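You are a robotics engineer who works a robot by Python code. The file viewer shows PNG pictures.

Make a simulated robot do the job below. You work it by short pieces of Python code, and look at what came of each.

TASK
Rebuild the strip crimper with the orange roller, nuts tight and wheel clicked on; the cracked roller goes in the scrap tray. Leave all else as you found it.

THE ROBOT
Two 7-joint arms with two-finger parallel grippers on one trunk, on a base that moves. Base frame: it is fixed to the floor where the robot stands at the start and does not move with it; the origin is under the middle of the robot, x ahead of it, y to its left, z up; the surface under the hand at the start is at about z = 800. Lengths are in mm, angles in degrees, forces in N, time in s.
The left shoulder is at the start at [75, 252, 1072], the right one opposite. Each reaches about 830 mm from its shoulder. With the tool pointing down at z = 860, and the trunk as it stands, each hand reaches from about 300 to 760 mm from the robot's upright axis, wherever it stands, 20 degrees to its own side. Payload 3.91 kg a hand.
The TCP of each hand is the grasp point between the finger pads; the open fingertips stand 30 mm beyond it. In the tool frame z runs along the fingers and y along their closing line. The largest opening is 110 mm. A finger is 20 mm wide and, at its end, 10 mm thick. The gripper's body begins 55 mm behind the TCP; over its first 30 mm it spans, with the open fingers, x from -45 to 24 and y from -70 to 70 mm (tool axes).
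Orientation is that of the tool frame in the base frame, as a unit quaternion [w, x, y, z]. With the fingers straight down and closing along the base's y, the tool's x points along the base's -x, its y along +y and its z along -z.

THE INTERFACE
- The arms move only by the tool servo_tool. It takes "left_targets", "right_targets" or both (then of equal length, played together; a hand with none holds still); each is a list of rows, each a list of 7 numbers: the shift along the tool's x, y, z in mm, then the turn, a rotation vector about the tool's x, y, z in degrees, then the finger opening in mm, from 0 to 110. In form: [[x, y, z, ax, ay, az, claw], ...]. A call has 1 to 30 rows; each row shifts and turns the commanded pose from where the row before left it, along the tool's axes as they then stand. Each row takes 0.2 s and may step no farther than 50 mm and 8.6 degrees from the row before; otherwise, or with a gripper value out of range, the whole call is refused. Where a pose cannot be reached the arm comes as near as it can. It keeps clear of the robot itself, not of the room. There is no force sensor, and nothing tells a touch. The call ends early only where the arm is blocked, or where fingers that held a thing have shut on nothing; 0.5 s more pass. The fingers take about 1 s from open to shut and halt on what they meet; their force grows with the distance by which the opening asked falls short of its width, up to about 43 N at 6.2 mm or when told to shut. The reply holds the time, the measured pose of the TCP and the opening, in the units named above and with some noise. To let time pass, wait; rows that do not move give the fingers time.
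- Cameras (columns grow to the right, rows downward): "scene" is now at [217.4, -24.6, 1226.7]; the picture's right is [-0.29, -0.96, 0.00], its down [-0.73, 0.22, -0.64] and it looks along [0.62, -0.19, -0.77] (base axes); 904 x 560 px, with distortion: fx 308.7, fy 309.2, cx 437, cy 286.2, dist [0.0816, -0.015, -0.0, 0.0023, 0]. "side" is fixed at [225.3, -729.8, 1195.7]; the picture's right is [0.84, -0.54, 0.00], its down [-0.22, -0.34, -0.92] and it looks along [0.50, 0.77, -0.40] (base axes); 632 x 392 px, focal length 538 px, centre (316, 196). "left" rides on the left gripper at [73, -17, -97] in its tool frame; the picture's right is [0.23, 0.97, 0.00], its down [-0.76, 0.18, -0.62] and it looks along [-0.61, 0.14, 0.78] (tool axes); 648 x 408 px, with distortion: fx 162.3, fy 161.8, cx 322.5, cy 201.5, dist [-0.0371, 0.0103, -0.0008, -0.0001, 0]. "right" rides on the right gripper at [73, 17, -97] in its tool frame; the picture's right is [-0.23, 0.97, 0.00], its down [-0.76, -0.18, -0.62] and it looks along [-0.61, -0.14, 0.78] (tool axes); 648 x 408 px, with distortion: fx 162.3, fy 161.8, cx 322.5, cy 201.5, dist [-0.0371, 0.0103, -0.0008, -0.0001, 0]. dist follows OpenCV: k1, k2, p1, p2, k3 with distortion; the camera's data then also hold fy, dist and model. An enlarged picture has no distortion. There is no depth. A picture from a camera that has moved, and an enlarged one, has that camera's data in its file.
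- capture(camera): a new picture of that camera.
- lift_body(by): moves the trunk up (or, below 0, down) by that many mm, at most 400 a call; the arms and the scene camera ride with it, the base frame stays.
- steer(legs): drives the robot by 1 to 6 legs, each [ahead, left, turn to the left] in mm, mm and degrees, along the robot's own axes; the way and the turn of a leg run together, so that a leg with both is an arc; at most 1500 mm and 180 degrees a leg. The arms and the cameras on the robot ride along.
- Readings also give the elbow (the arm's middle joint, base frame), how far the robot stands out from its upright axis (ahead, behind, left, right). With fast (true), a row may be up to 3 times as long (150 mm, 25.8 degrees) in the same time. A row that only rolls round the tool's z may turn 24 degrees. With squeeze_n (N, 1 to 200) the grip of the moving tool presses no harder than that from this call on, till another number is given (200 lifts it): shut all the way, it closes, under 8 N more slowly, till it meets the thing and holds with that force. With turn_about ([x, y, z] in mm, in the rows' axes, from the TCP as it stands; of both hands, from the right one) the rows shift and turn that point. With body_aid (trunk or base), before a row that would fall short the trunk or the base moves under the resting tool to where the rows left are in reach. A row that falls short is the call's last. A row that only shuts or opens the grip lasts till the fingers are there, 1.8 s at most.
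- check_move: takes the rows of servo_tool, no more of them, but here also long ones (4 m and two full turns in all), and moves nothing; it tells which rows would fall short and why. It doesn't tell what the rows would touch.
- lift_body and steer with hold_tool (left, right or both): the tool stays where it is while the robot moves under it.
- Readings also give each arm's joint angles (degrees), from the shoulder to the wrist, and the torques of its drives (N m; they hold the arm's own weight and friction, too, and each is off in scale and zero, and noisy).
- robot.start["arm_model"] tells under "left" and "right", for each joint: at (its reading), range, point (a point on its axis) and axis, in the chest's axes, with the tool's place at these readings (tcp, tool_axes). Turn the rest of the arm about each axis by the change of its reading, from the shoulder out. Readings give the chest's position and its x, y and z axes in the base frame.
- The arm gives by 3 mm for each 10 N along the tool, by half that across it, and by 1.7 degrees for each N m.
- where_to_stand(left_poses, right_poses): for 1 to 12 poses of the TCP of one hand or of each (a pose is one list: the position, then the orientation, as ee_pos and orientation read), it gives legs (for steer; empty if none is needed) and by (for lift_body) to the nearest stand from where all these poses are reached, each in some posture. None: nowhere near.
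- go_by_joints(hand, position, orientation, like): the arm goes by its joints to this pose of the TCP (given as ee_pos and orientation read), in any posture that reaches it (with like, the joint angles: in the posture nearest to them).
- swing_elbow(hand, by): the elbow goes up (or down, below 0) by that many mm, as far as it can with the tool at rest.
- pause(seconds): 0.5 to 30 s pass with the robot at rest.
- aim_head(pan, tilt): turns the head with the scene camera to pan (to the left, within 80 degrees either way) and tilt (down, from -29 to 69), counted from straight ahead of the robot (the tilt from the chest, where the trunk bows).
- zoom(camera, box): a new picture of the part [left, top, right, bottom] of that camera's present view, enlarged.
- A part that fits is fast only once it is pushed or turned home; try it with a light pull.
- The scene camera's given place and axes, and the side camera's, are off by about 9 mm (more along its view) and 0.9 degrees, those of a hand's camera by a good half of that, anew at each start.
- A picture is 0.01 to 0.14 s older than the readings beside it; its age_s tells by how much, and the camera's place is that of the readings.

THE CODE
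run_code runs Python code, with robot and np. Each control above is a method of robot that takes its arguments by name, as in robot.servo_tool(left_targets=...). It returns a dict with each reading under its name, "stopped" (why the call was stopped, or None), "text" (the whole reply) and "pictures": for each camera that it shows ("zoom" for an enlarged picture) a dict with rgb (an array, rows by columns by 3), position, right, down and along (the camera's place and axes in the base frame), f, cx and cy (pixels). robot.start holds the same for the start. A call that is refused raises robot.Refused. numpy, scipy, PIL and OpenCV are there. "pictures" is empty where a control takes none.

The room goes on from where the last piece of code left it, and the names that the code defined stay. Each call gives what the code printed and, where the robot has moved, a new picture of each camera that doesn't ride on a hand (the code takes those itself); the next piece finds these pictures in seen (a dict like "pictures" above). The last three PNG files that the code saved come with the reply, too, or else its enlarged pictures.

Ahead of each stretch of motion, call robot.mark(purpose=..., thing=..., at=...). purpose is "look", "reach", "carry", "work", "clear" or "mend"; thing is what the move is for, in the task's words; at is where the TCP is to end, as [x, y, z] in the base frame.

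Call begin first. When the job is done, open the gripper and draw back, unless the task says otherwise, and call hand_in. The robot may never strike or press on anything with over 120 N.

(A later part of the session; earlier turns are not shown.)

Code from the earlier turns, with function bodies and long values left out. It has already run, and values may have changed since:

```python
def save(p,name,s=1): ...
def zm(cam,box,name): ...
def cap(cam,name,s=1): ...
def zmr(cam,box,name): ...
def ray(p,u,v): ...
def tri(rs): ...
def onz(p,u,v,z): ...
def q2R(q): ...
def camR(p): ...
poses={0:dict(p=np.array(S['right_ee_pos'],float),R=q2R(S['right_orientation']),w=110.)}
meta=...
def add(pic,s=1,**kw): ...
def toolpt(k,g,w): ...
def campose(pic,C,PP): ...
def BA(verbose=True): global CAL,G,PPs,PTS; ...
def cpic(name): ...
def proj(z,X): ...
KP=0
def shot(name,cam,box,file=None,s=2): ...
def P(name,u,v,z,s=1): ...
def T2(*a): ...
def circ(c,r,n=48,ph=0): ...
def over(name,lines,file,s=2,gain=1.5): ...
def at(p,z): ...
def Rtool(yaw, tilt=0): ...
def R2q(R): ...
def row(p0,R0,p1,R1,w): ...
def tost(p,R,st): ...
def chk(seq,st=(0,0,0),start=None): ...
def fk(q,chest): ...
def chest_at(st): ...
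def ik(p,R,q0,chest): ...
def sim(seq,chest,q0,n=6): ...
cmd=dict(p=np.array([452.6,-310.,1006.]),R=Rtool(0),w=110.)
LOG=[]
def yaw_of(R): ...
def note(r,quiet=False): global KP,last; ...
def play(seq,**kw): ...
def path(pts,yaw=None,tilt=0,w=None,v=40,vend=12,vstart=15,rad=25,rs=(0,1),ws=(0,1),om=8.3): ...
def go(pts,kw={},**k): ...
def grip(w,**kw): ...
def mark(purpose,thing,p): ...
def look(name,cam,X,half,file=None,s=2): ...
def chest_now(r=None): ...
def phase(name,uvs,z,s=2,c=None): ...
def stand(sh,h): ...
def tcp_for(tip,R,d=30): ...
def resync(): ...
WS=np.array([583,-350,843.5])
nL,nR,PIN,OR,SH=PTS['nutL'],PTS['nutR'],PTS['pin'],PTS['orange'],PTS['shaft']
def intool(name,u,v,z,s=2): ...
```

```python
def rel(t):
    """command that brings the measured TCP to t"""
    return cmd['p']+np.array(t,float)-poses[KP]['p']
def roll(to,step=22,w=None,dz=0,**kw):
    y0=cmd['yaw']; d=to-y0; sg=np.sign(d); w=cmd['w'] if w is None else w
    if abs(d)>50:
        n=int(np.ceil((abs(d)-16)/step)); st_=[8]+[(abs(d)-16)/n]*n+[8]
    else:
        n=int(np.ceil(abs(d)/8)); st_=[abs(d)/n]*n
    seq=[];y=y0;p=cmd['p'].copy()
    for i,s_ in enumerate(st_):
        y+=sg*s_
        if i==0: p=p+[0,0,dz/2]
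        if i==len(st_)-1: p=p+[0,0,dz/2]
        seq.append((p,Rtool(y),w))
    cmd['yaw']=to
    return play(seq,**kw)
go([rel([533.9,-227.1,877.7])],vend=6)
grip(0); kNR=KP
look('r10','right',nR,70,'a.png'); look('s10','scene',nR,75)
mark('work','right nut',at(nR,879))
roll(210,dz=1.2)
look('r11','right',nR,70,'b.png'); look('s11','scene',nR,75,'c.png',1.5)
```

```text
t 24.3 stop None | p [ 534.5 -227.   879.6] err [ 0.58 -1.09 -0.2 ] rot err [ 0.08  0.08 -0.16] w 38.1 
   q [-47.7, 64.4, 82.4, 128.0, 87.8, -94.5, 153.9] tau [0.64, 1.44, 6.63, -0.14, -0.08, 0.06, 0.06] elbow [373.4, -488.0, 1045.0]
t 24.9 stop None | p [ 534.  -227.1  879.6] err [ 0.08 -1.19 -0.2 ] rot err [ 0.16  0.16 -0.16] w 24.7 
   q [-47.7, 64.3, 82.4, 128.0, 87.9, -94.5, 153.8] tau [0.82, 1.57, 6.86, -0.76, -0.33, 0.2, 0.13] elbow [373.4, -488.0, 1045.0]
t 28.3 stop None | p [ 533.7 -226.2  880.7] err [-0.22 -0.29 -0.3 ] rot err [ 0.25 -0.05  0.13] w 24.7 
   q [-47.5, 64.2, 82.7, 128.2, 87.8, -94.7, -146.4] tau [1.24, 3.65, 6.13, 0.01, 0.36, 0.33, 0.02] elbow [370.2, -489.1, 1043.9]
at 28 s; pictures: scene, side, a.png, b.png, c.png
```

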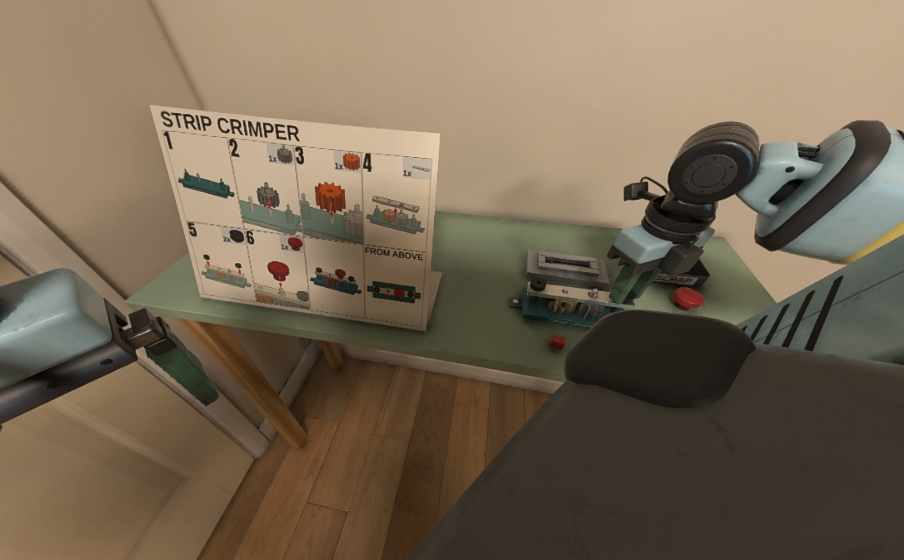

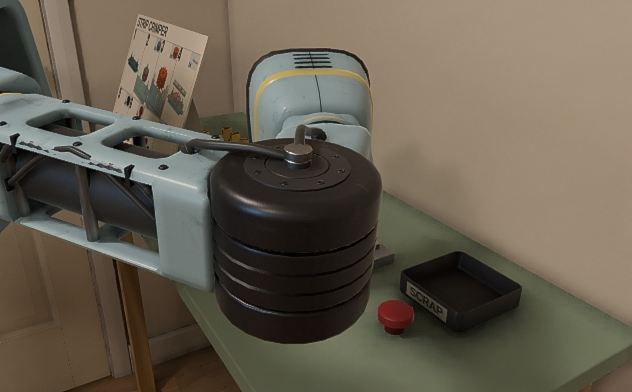

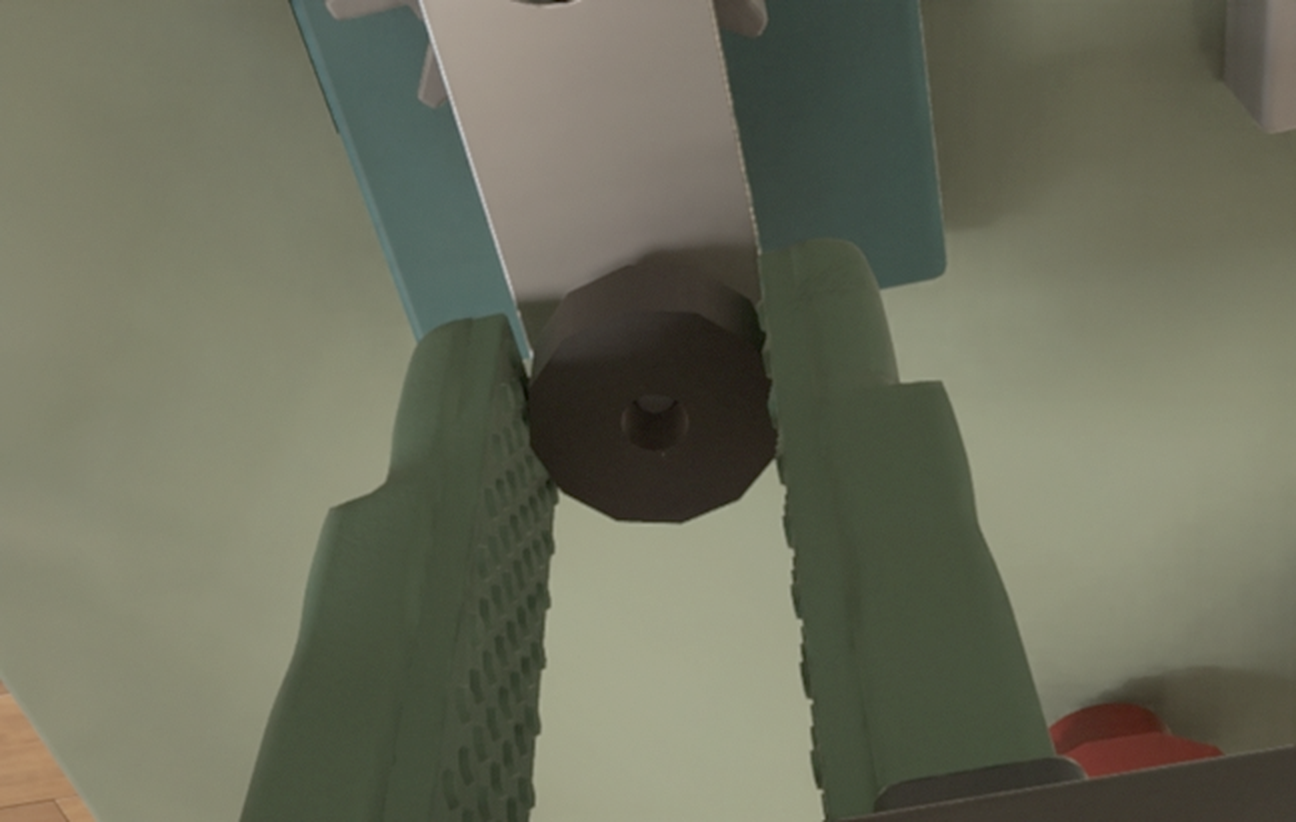

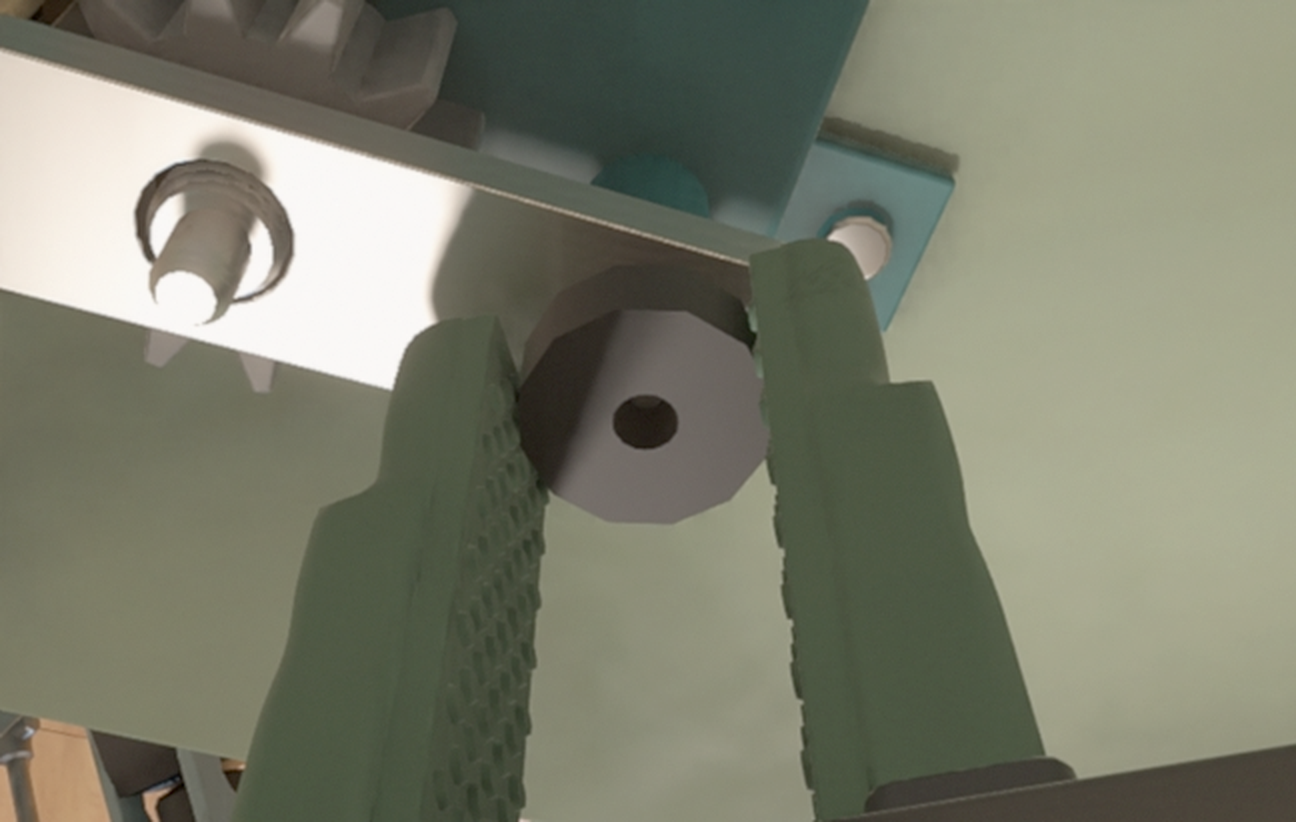

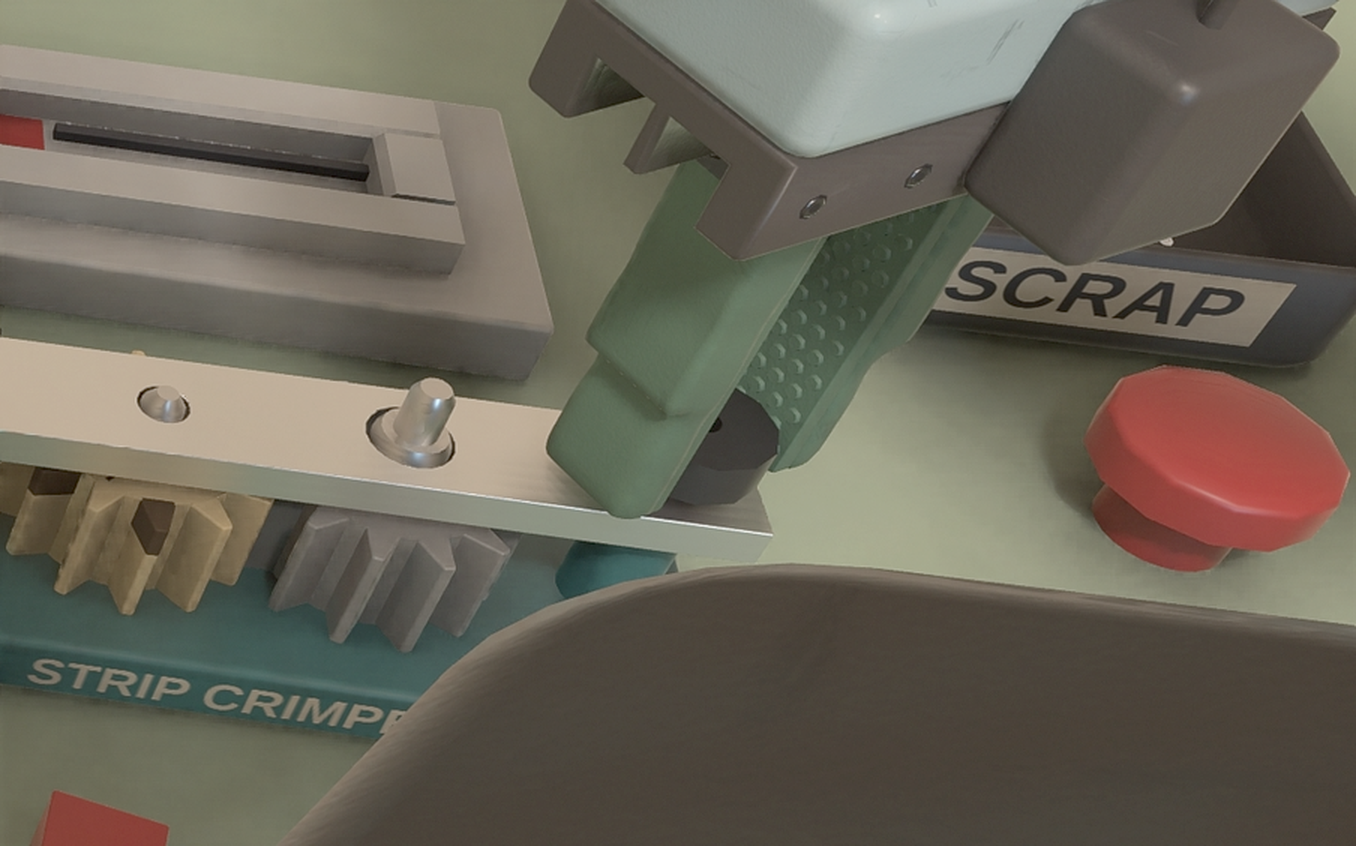

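```python
go([cmd['p']+[0,0,3]],vend=5)
look('r12','right',nR,70,'b.png'); look('s12','scene',nR,75,'c.png',1.5)
```

```text
t 28.9 stop None | p [ 533.7 -226.2  880.7] err [-0.22 -0.29 -3.3 ] rot err [ 0.25 -0.05  0.27] w 24.7 
   q [-47.3, 64.1, 82.7, 128.3, 87.8, -94.8, -146.4] tau [3.25, 3.64, 9.48, 0.37, 0.2, 0.23, 0.09] elbow [372.1, -489.9, 1043.7]
at 29 s; pictures: scene, side, b.png, c.png
```

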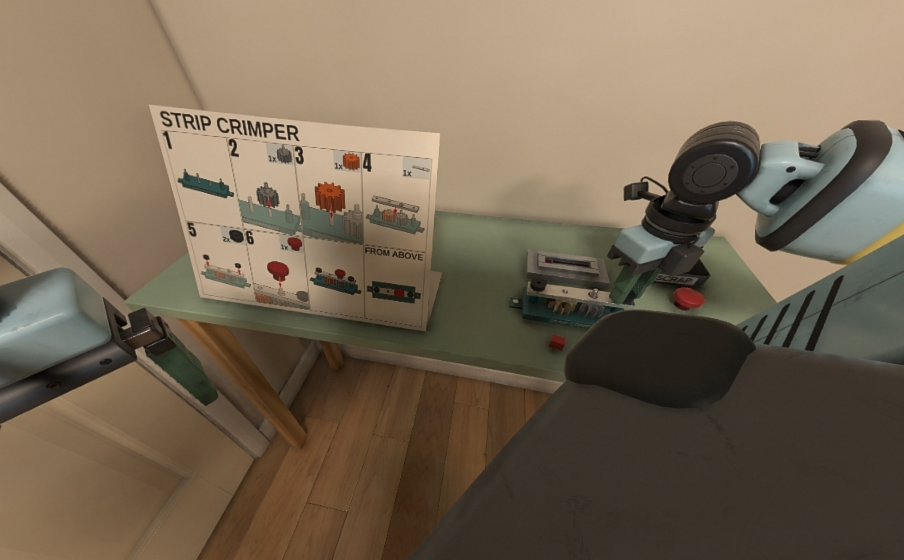

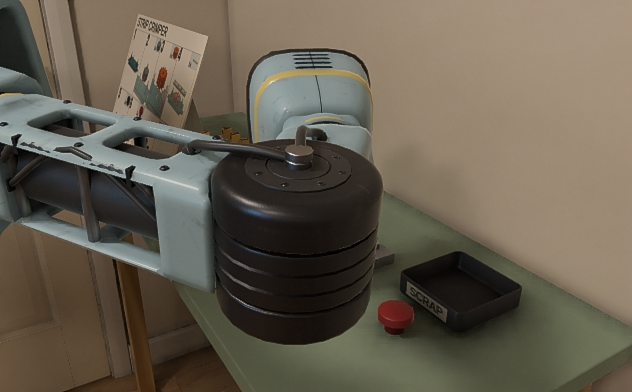

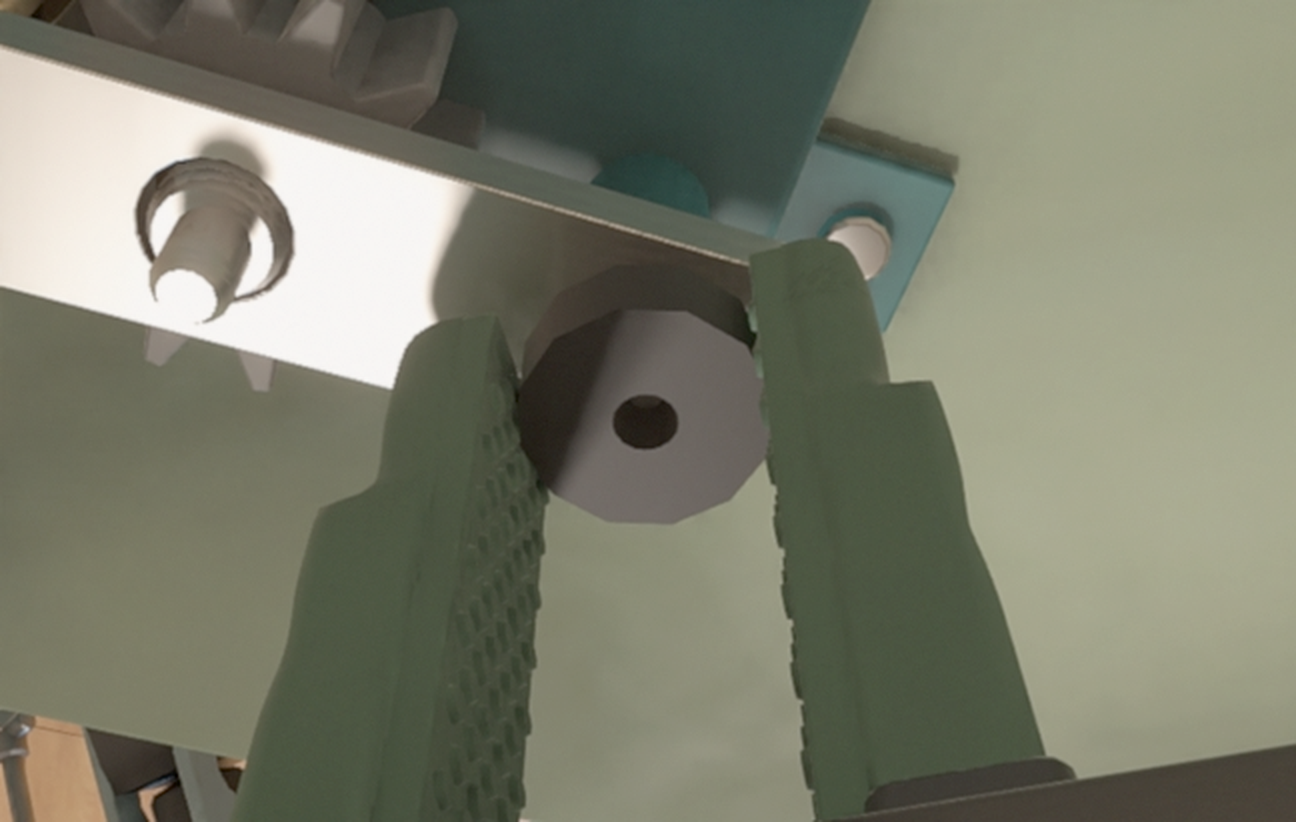

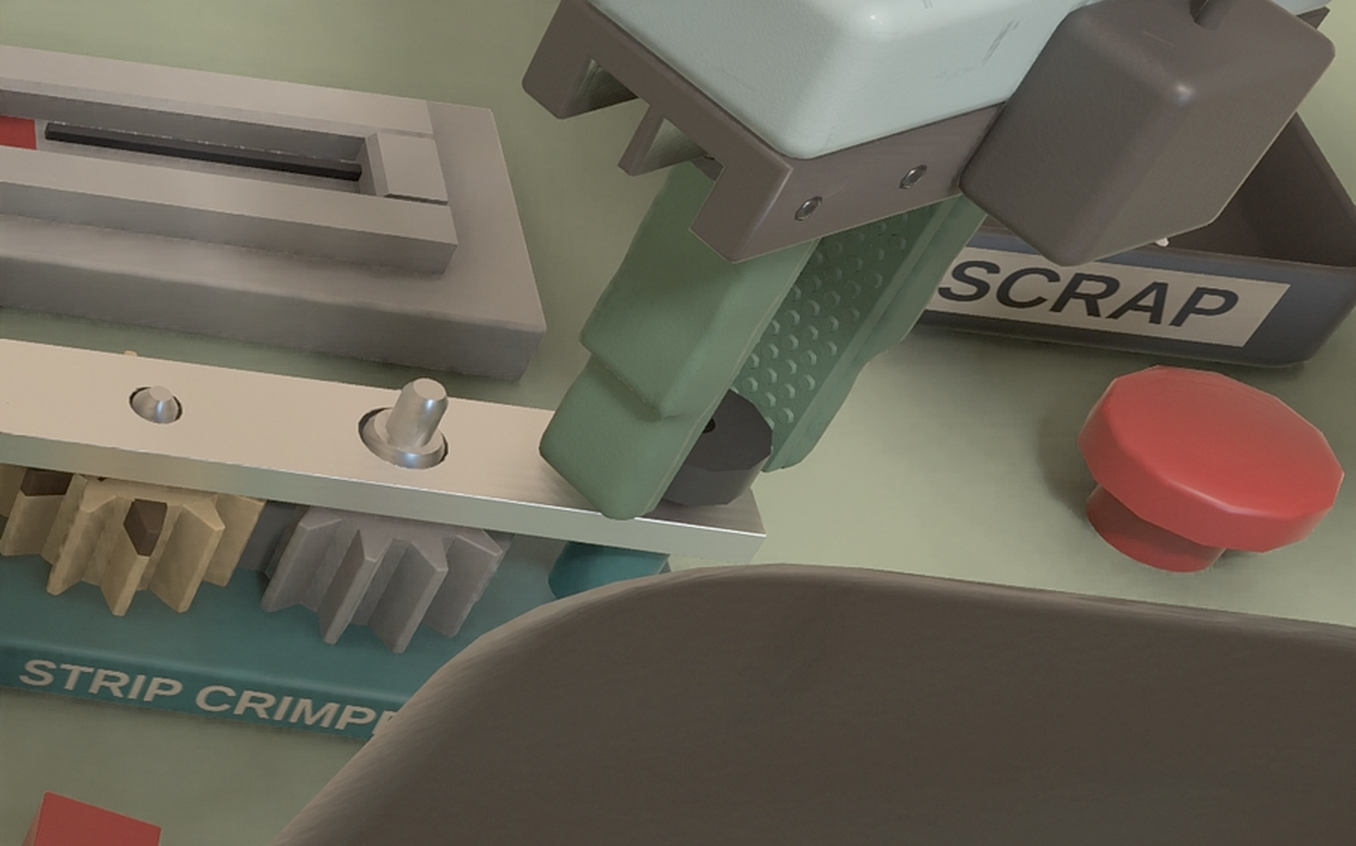

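```python
def unstroke(y0,y1):
    play([(cmd['p']-[0,0,3],cmd['R'],0),(cmd['p']-[0,0,3],cmd['R'],36)])
    roll(y0,step=23.9); grip(0); z0=poses[KP]['p'][2]
    roll(y1,dz=1.2); z1=poses[KP]['p'][2]
    go([cmd['p']+[0,0,3]],vend=5); z2=poses[KP]['p'][2]
    print('z',z0,z1,z2); return z2-z1
unstroke(-90,227)
look('r13','right',nR,70,'b.png'); look('s13','scene',nR,75,'c.png',1.5)
```

```text
t 29.7 stop None | p [ 534.2 -226.1  880.3] err [ 0.28 -0.19 -0.7 ] rot err [ 0.25 -0.05  0.13] w 35.6 
   q [-47.2, 64.2, 82.7, 128.3, 87.8, -94.8, -146.3] tau [0.61, 2.36, 6.74, 0.1, -0.13, 0.01, 0.09] elbow [372.6, -489.9, 1042.4]
t 32.8 stop None | p [ 534.5 -226.8  880.5] err [ 0.58 -0.89 -0.5 ] rot err [ 0.    0.   -0.32] w 35.6 
   q [-42.0, 63.9, 78.6, 128.3, 86.5, -97.1, 154.2] tau [1.08, 3.84, 6.03, 0.01, -0.1, 0.14, 0.1] elbow [372.8, -487.9, 1034.0]
t 33.3 stop None | p [ 535.  -226.8  880.5] err [ 1.08 -0.89 -0.5 ] rot err [ 0.    0.   -0.16] w 23.7 
   q [-42.0, 63.9, 78.6, 128.3, 86.4, -97.1, 153.7] tau [0.83, 3.29, 6.72, -0.13, 0.29, -0.04, 0.07] elbow [372.8, -487.9, 1034.0]
t 36.9 stop None | p [ 533.4 -226.1  881.8] err [-0.52 -0.19 -0.4 ] rot err [-0.05  0.11  0.03] w 23.0 
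   q [-48.0, 64.3, 83.4, 128.2, 88.2, -94.9, -163.1] tau [1.93, 3.66, 7.2, 0.02, 0.12, 0.49, 0.05] elbow [373.6, -489.6, 1045.9]
t 37.4 stop None | p [ 533.4 -226.1  881.8] err [-0.52 -0.19 -3.4 ] rot err [-0.05  0.11  0.13] w 23.0 
   q [-48.0, 64.3, 83.5, 128.2, 88.3, -95.0, -163.2] tau [3.61, 2.93, 9.75, 0.38, 0.13, 0.35, 0.11] elbow [370.7, -491.4, 1046.6]
z 880.5 881.8 881.8
at 37 s; pictures: scene, side, b.png, c.png
```

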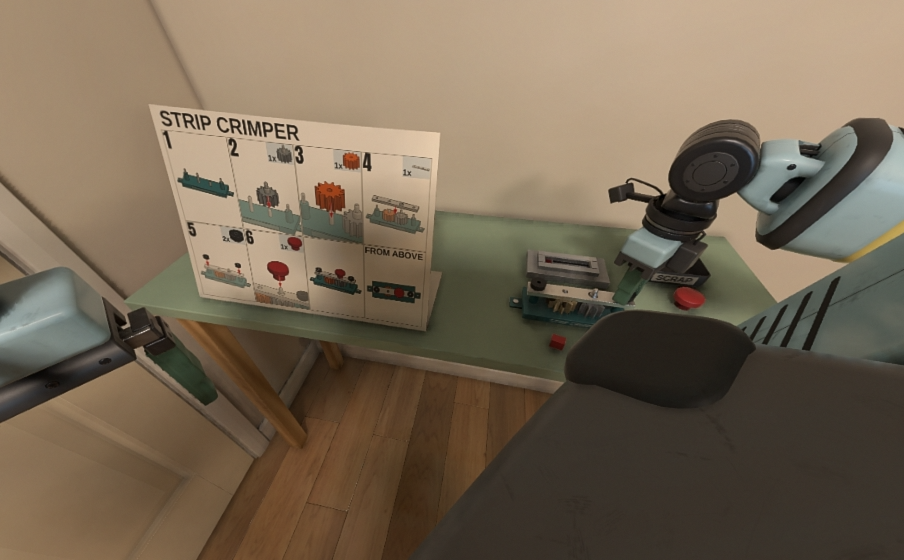

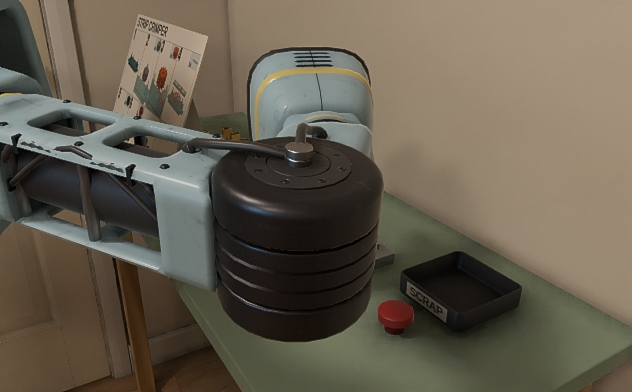

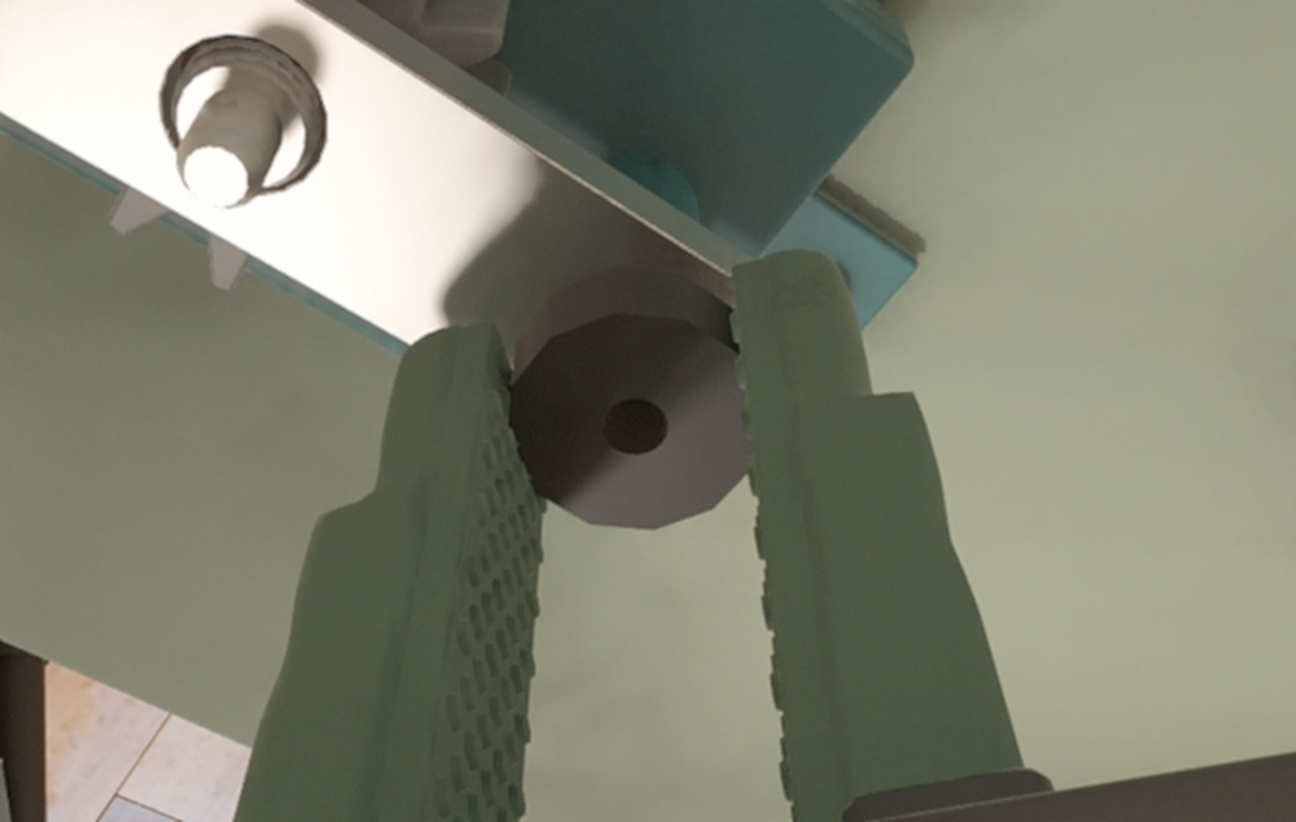

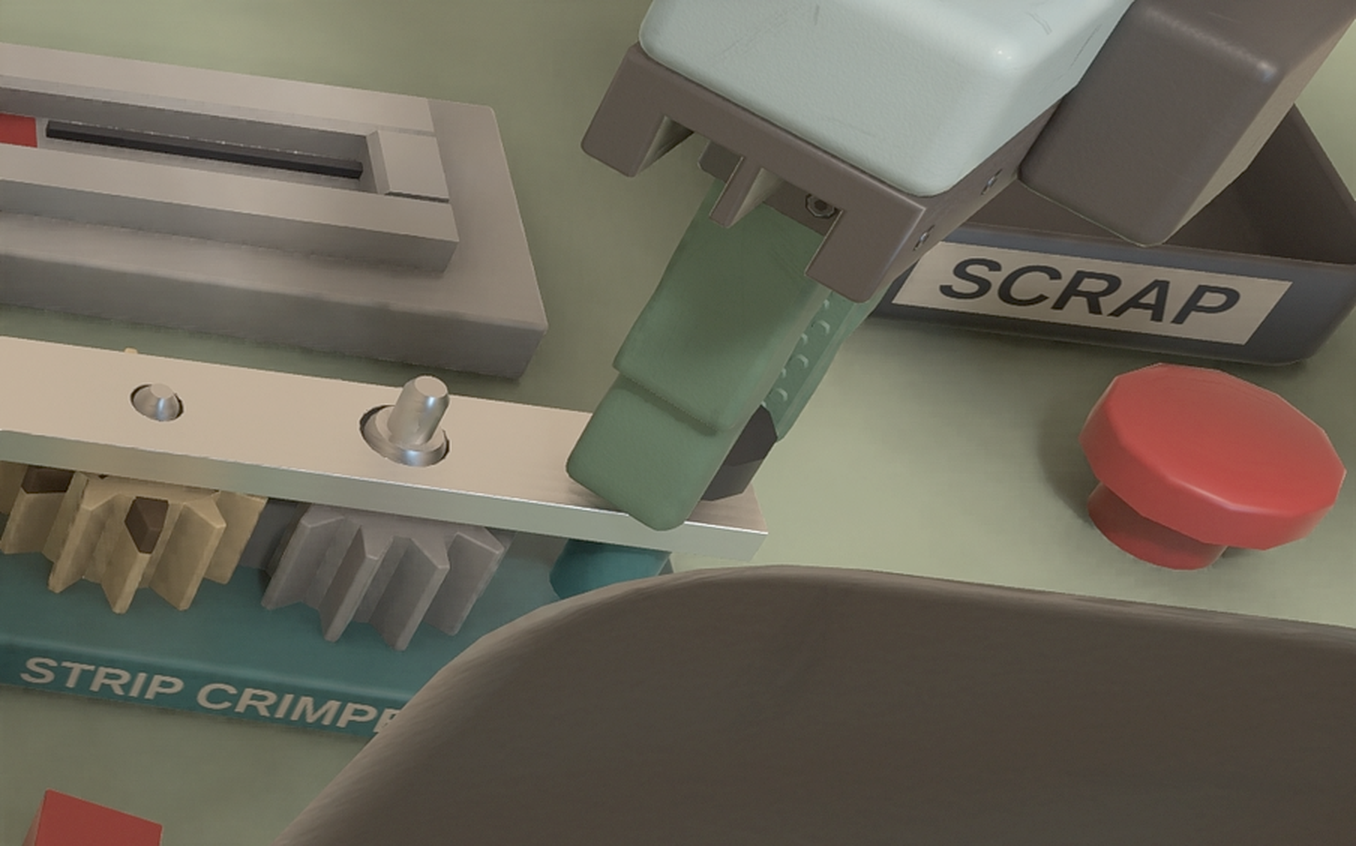

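```python
unstroke(-103,227)
look('r14','right',nR,70,'b.png'); look('s14','scene',nR,75,'c.png',1.5)
```

```text
t 38.1 stop None | p [ 534.7 -225.1  881.8] err [ 0.78  0.81 -0.4 ] rot err [0.06 0.15 0.13] w 36.0 
   q [-47.9, 64.5, 83.5, 128.1, 88.5, -95.1, -163.2] tau [0.9, 2.18, 6.5, -0.02, -0.08, -0.04, 0.09] elbow [371.1, -486.2, 1046.2]
t 41.7 stop None | p [ 534.  -225.5  882.9] err [0.08 0.41 0.7 ] rot err [-0.14  0.18 -0.4 ] w 36.0 
   q [-43.7, 64.2, 80.7, 128.2, 87.6, -97.0, 167.3] tau [1.13, 3.21, 6.28, -0.14, -0.08, -0.06, 0.08] elbow [372.4, -486.8, 1035.5]
t 42.2 stop None | p [ 533.3 -227.1  881.9] err [-0.62 -1.19 -0.3 ] rot err [-0.14  0.18  0.02] w 24.5 
   q [-43.7, 64.1, 80.7, 128.2, 87.5, -97.0, 166.9] tau [0.42, 2.25, 6.48, 0.78, 0.36, -0.3, 0.18] elbow [372.4, -486.8, 1035.5]
t 46.0 stop None | p [ 534.2 -226.1  884. ] err [ 0.28 -0.19  0.6 ] rot err [ 0.09 -0.21 -0.23] w 24.5 
   q [-46.7, 64.2, 82.8, 128.3, 88.0, -95.5, -162.9] tau [0.76, 3.33, 6.12, 0.72, 0.56, 0.11, 0.1] elbow [371.9, -488.6, 1042.3]
t 46.4 stop None | p [ 534.3 -226.1  884.1] err [ 0.38 -0.19 -2.3 ] rot err [ 0.05 -0.11  0.03] w 24.5 
   q [-46.6, 64.1, 82.9, 128.4, 88.0, -95.6, -163.1] tau [2.19, 1.94, 7.98, 0.44, 0.21, -0.2, 0.07] elbow [368.3, -489.0, 1043.9]
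z 881.9 884.0 884.1
at 46 s; pictures: scene, side, b.png, c.png
```

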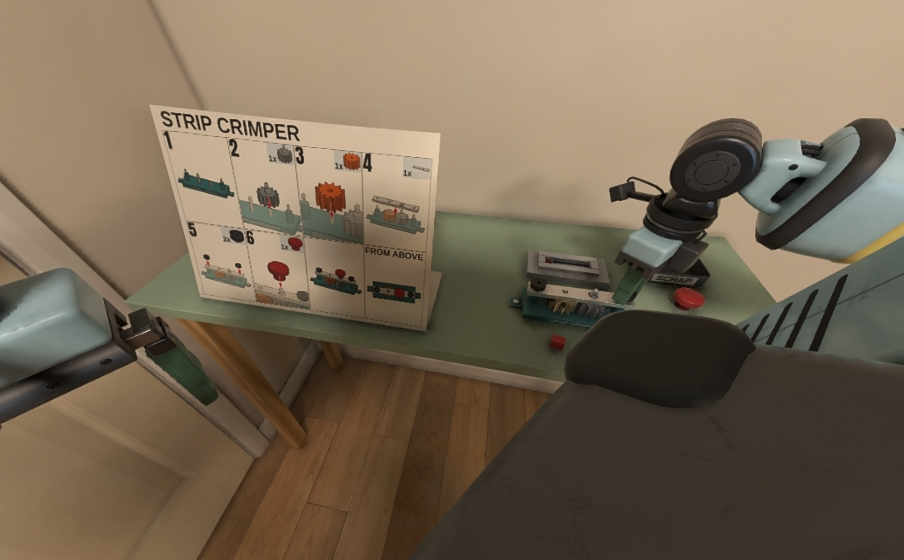

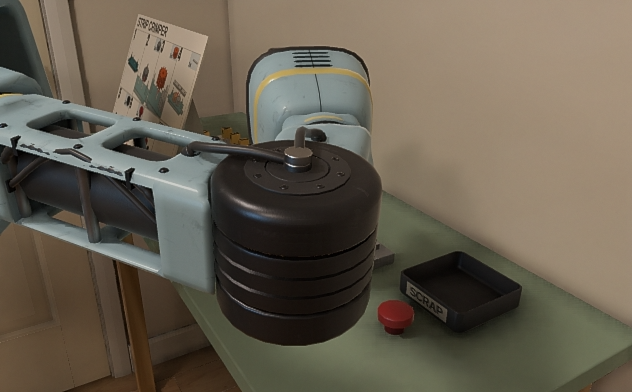

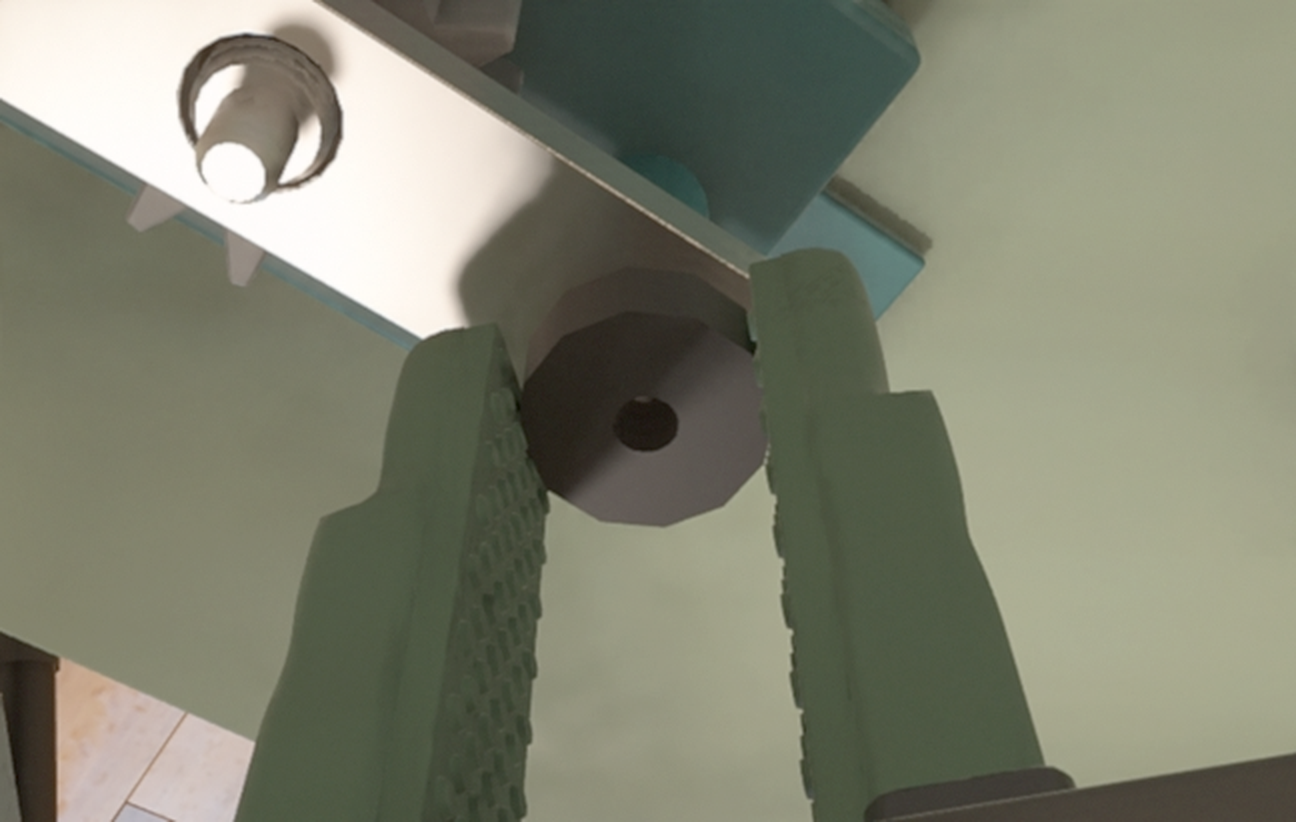

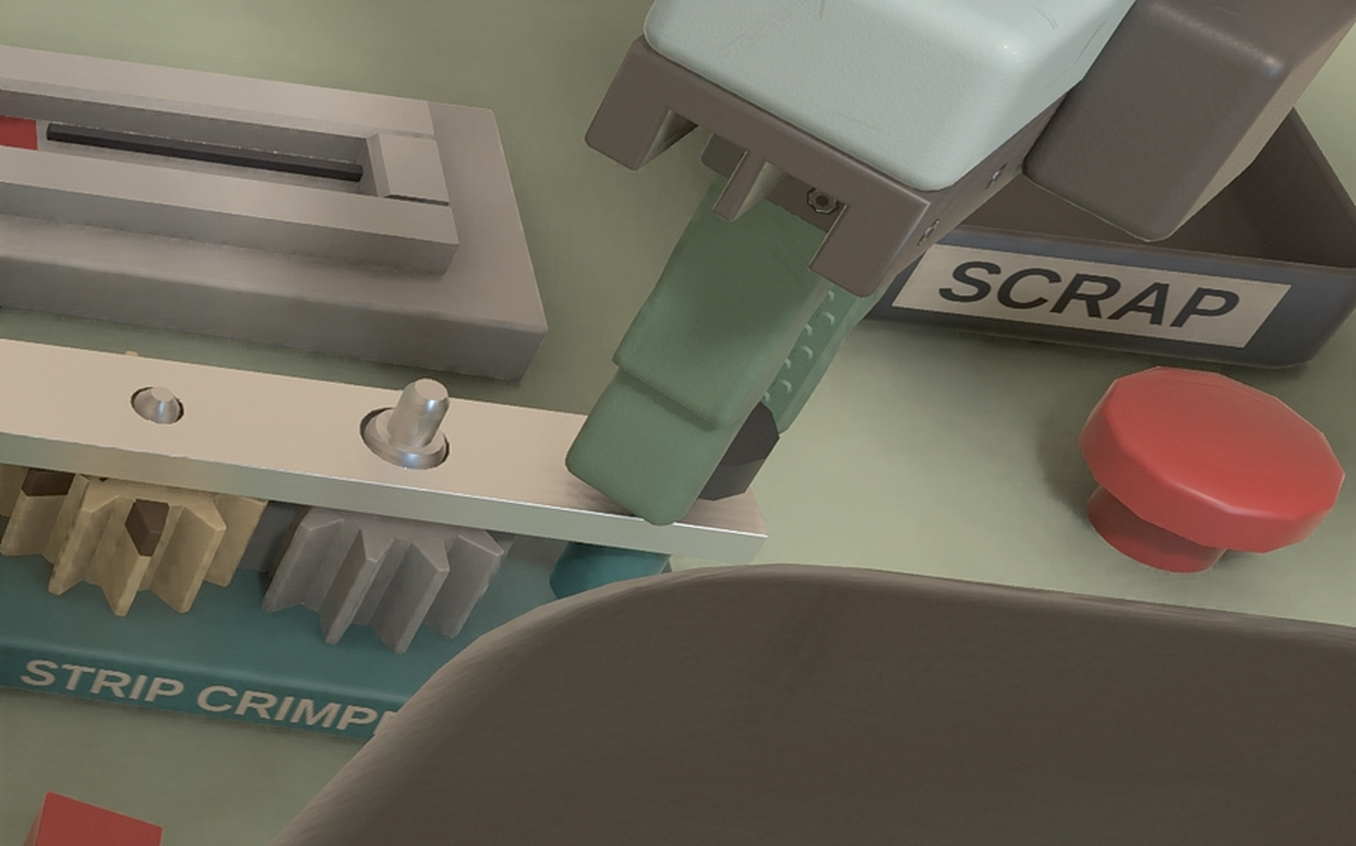

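```python
def unstroke(y0,y1,back=3,pull=4,dz=1.4):
    play([(cmd['p']-[0,0,back],cmd['R'],0)]*(back>0)+[(cmd['p']-[0,0,back],cmd['R'],36)])
    roll(y0,step=23.9); grip(0); z0=poses[KP]['p'][2]
    roll(y1,dz=dz); z1=poses[KP]['p'][2]
    if pull: go([cmd['p']+[0,0,pull]],vend=6)
    z2=poses[KP]['p'][2]
    print('z',z0,z1,z2); return z2-z1
unstroke(-103,227)
look('r15','right',nR+[0,0,5],70,'b.png'); look('s15','scene',nR,75,'c.png',1.5)
```

```text
t 47.0 stop None | p [ 533.1 -226.7  884.2] err [-0.82 -0.79  0.8 ] rot err [0.16 0.2  0.03] w 35.6 
   q [-46.6, 64.3, 82.8, 128.1, 88.3, -95.8, -163.3] tau [0.06, 2.38, 6.62, -0.33, -0.08, -0.01, 0.08] elbow [371.1, -490.5, 1043.6]
t 50.7 stop None | p [ 535.  -226.7  882.6] err [ 1.08 -0.79 -0.8 ] rot err [ 0.02  0.16 -0.32] w 35.6 
   q [-43.8, 64.1, 81.2, 128.1, 87.9, -97.1, 167.0] tau [0.47, 2.58, 6.13, -0.8, -0.12, 0.06, 0.01] elbow [371.1, -485.8, 1035.4]
t 51.4 stop None | p [ 534.8 -226.7  882.5] err [ 0.88 -0.79 -0.9 ] rot err [ 0.02  0.16 -0.32] w 24.3 
   q [-43.8, 64.1, 81.2, 128.1, 87.9, -97.1, 167.0] tau [0.41, 3.55, 6.58, -0.14, -0.16, 0.02, 0.07] elbow [371.1, -485.8, 1035.4]
t 55.2 stop None | p [ 534.2 -226.4  883. ] err [ 0.28 -0.49 -1.8 ] rot err [ 0.11  0.05 -0.23] w 24.3 
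   q [-46.2, 64.1, 82.5, 128.2, 88.0, -95.8, -163.0] tau [1.35, 2.3, 7.12, -0.55, -0.23, -0.03, 0.03] elbow [371.7, -485.3, 1041.8]
t 55.7 stop None | p [ 534.2 -226.4  883. ] err [ 0.28 -0.49 -5.8 ] rot err [ 0.06  0.15 -0.23] w 24.3 
   q [-46.1, 64.1, 82.5, 128.3, 88.1, -96.0, -162.8] tau [3.34, 3.51, 9.92, -0.11, -0.14, 0.3, 0.13] elbow [370.8, -488.0, 1043.1]
z 882.5 883.0 883.0
at 56 s; pictures: scene, side, b.png, c.png
```

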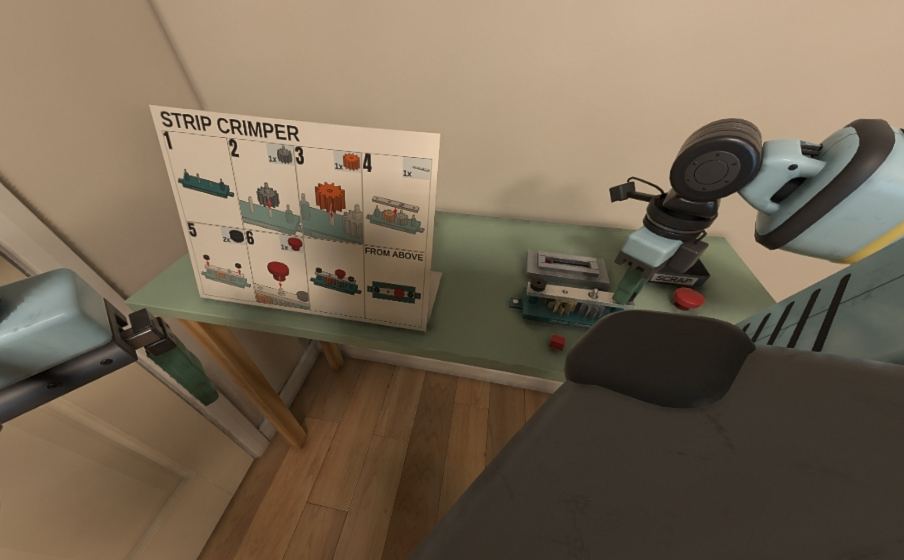

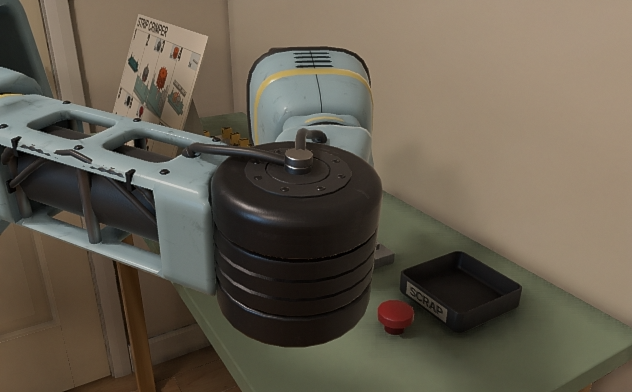

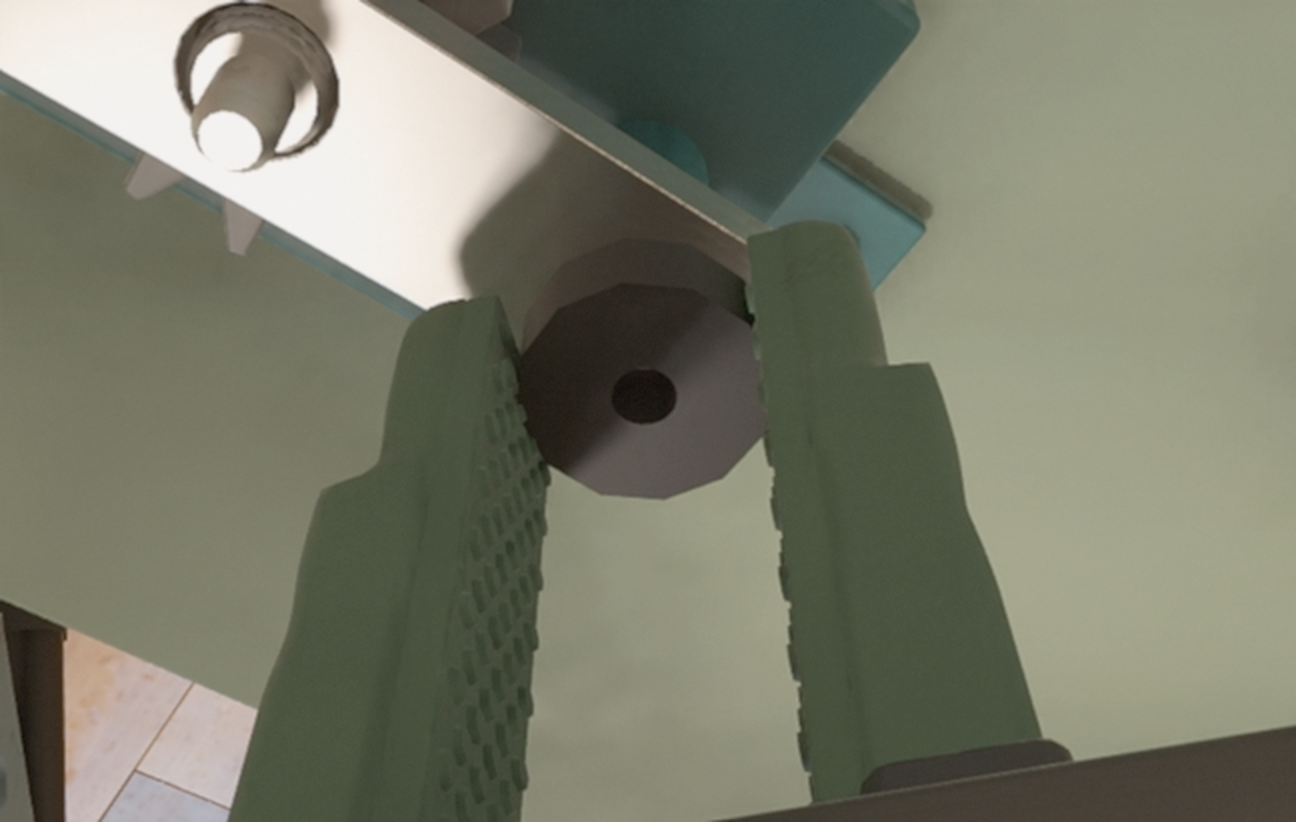

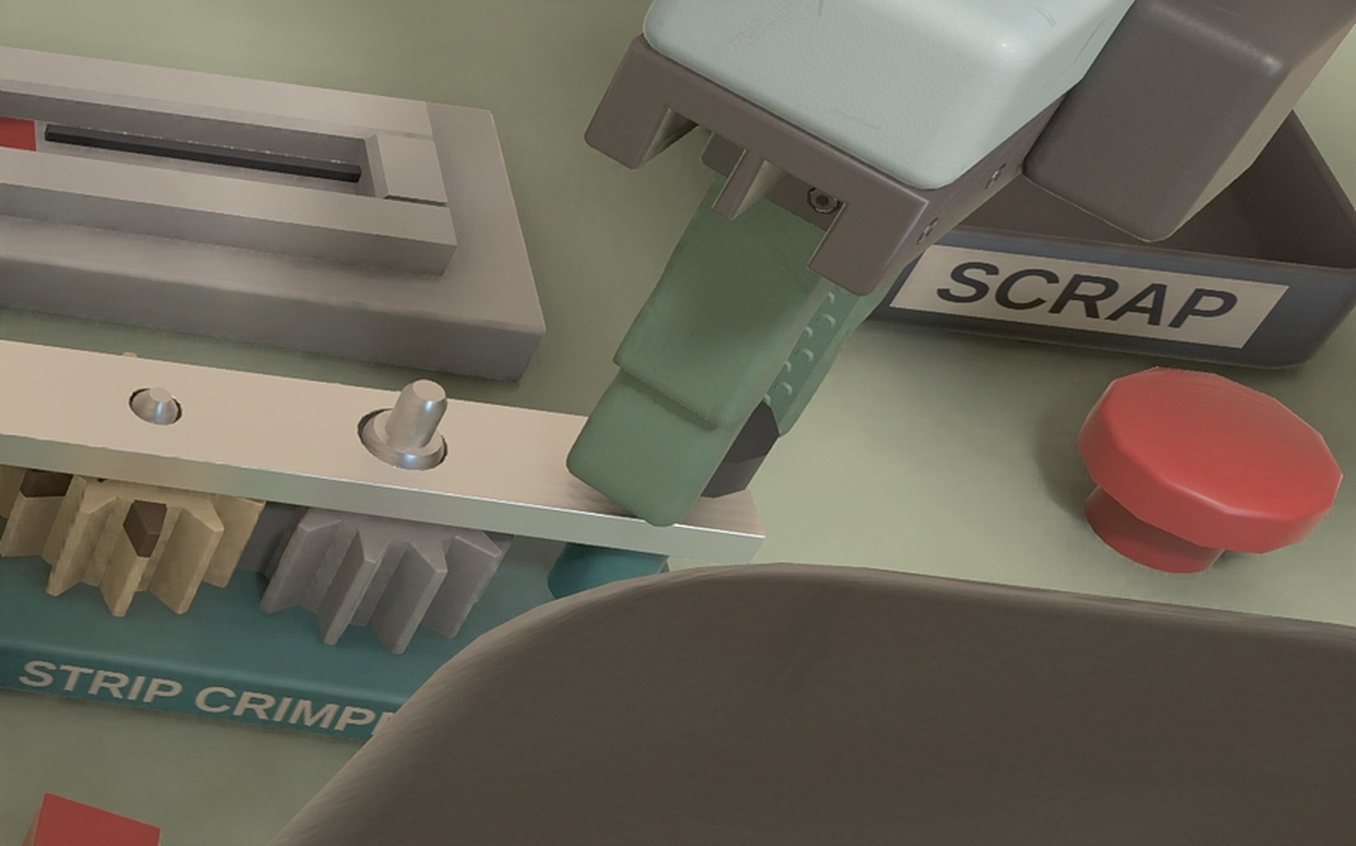

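```python
def rollseq(to,step=23.9,w=None,dz0=0,dz1=0):
    y0=cmd['yaw']; d=to-y0; sg=np.sign(d); w=cmd['w'] if w is None else w
    if abs(d)>40:
        n=int(np.ceil((abs(d)-16)/step)); st_=[8]+[(abs(d)-16)/n]*n+[8]
    else:
        n=int(np.ceil(abs(d)/8)); st_=[abs(d)/n]*n
    seq=[];y=y0;p=cmd['p'].copy()
    for i,s_ in enumerate(st_):
        y+=sg*s_
        if i==0: p=p+[0,0,dz0]
        if i==len(st_)-1: p=p+[0,0,dz1]
        seq.append((p,Rtool(y),w))
    return seq
def roll(to,kw={},**k):
    seq=rollseq(to,**k); cmd['yaw']=to; return play(seq,**kw)
def unstroke(y0,y1,back=4,pull=4):
    play([(cmd['p']-[0,0,back],cmd['R'],0)]*(back>0)+[(cmd['p']-[0,0,back],cmd['R'],36)])
    roll(y0); grip(0); z0=poses[KP]['p'][2]
    d=(y1-y0)/360
    roll(y1,dz0=d,dz1=pull); z1=poses[KP]['p'][2]
    print('rise',z1-z0); return z1-z0-d
turnR=1277; back=5
for i in range(3):
    f=unstroke(-103,227,back); back=4; turnR+=330
    if f>2: break
print(turnR)
look('r16','right',nR+[0,0,5],70,'b.png'); look('s16','scene',nR,75,'c.png',1.5)
```

```text
t 56.3 stop None | p [ 534.7 -226.1  883.4] err [ 0.78 -0.19 -0.4 ] rot err [ 0.11  0.05 -0.23] w 36.5 
   q [-46.0, 64.2, 82.4, 128.1, 88.0, -95.9, -163.0] tau [0.67, 2.1, 6.56, -0.16, -0.02, 0.04, 0.09] elbow [370.8, -488.0, 1043.1]
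t 59.9 stop None | p [ 533.7 -226.   883. ] err [-0.22 -0.09 -0.8 ] rot err [-0.21  0.27 -0.32] w 36.5 
   q [-43.8, 64.2, 81.1, 128.1, 87.8, -97.3, 167.2] tau [1.1, 3.81, 6.4, -0.15, -0.02, 0.07, 0.01] elbow [372.2, -485.6, 1036.5]
t 60.7 stop None | p [ 533.9 -226.1  883.8] err [-0.02 -0.19 -0.  ] rot err [-0.23  0.11 -0.24] w 23.4 
   q [-43.8, 64.3, 81.2, 128.1, 87.8, -97.5, 167.1] tau [0.31, 3.16, 6.25, 0.34, 0.22, 0.1, 0.1] elbow [372.2, -485.6, 1036.5]
t 64.4 stop None | p [ 532.4 -226.4  888.4] err [-1.52 -0.49 -0.32] rot err [0.11 0.05 0.03] w 23.3 
   q [-46.2, 64.1, 83.0, 128.4, 88.5, -96.5, -163.1] tau [0.91, 2.31, 5.85, -0.6, -0.16, 0.04, 0.16] elbow [371.2, -489.1, 1044.6]
rise 4.600000000000023
1607
at 64 s; pictures: scene, side, b.png, c.png
```

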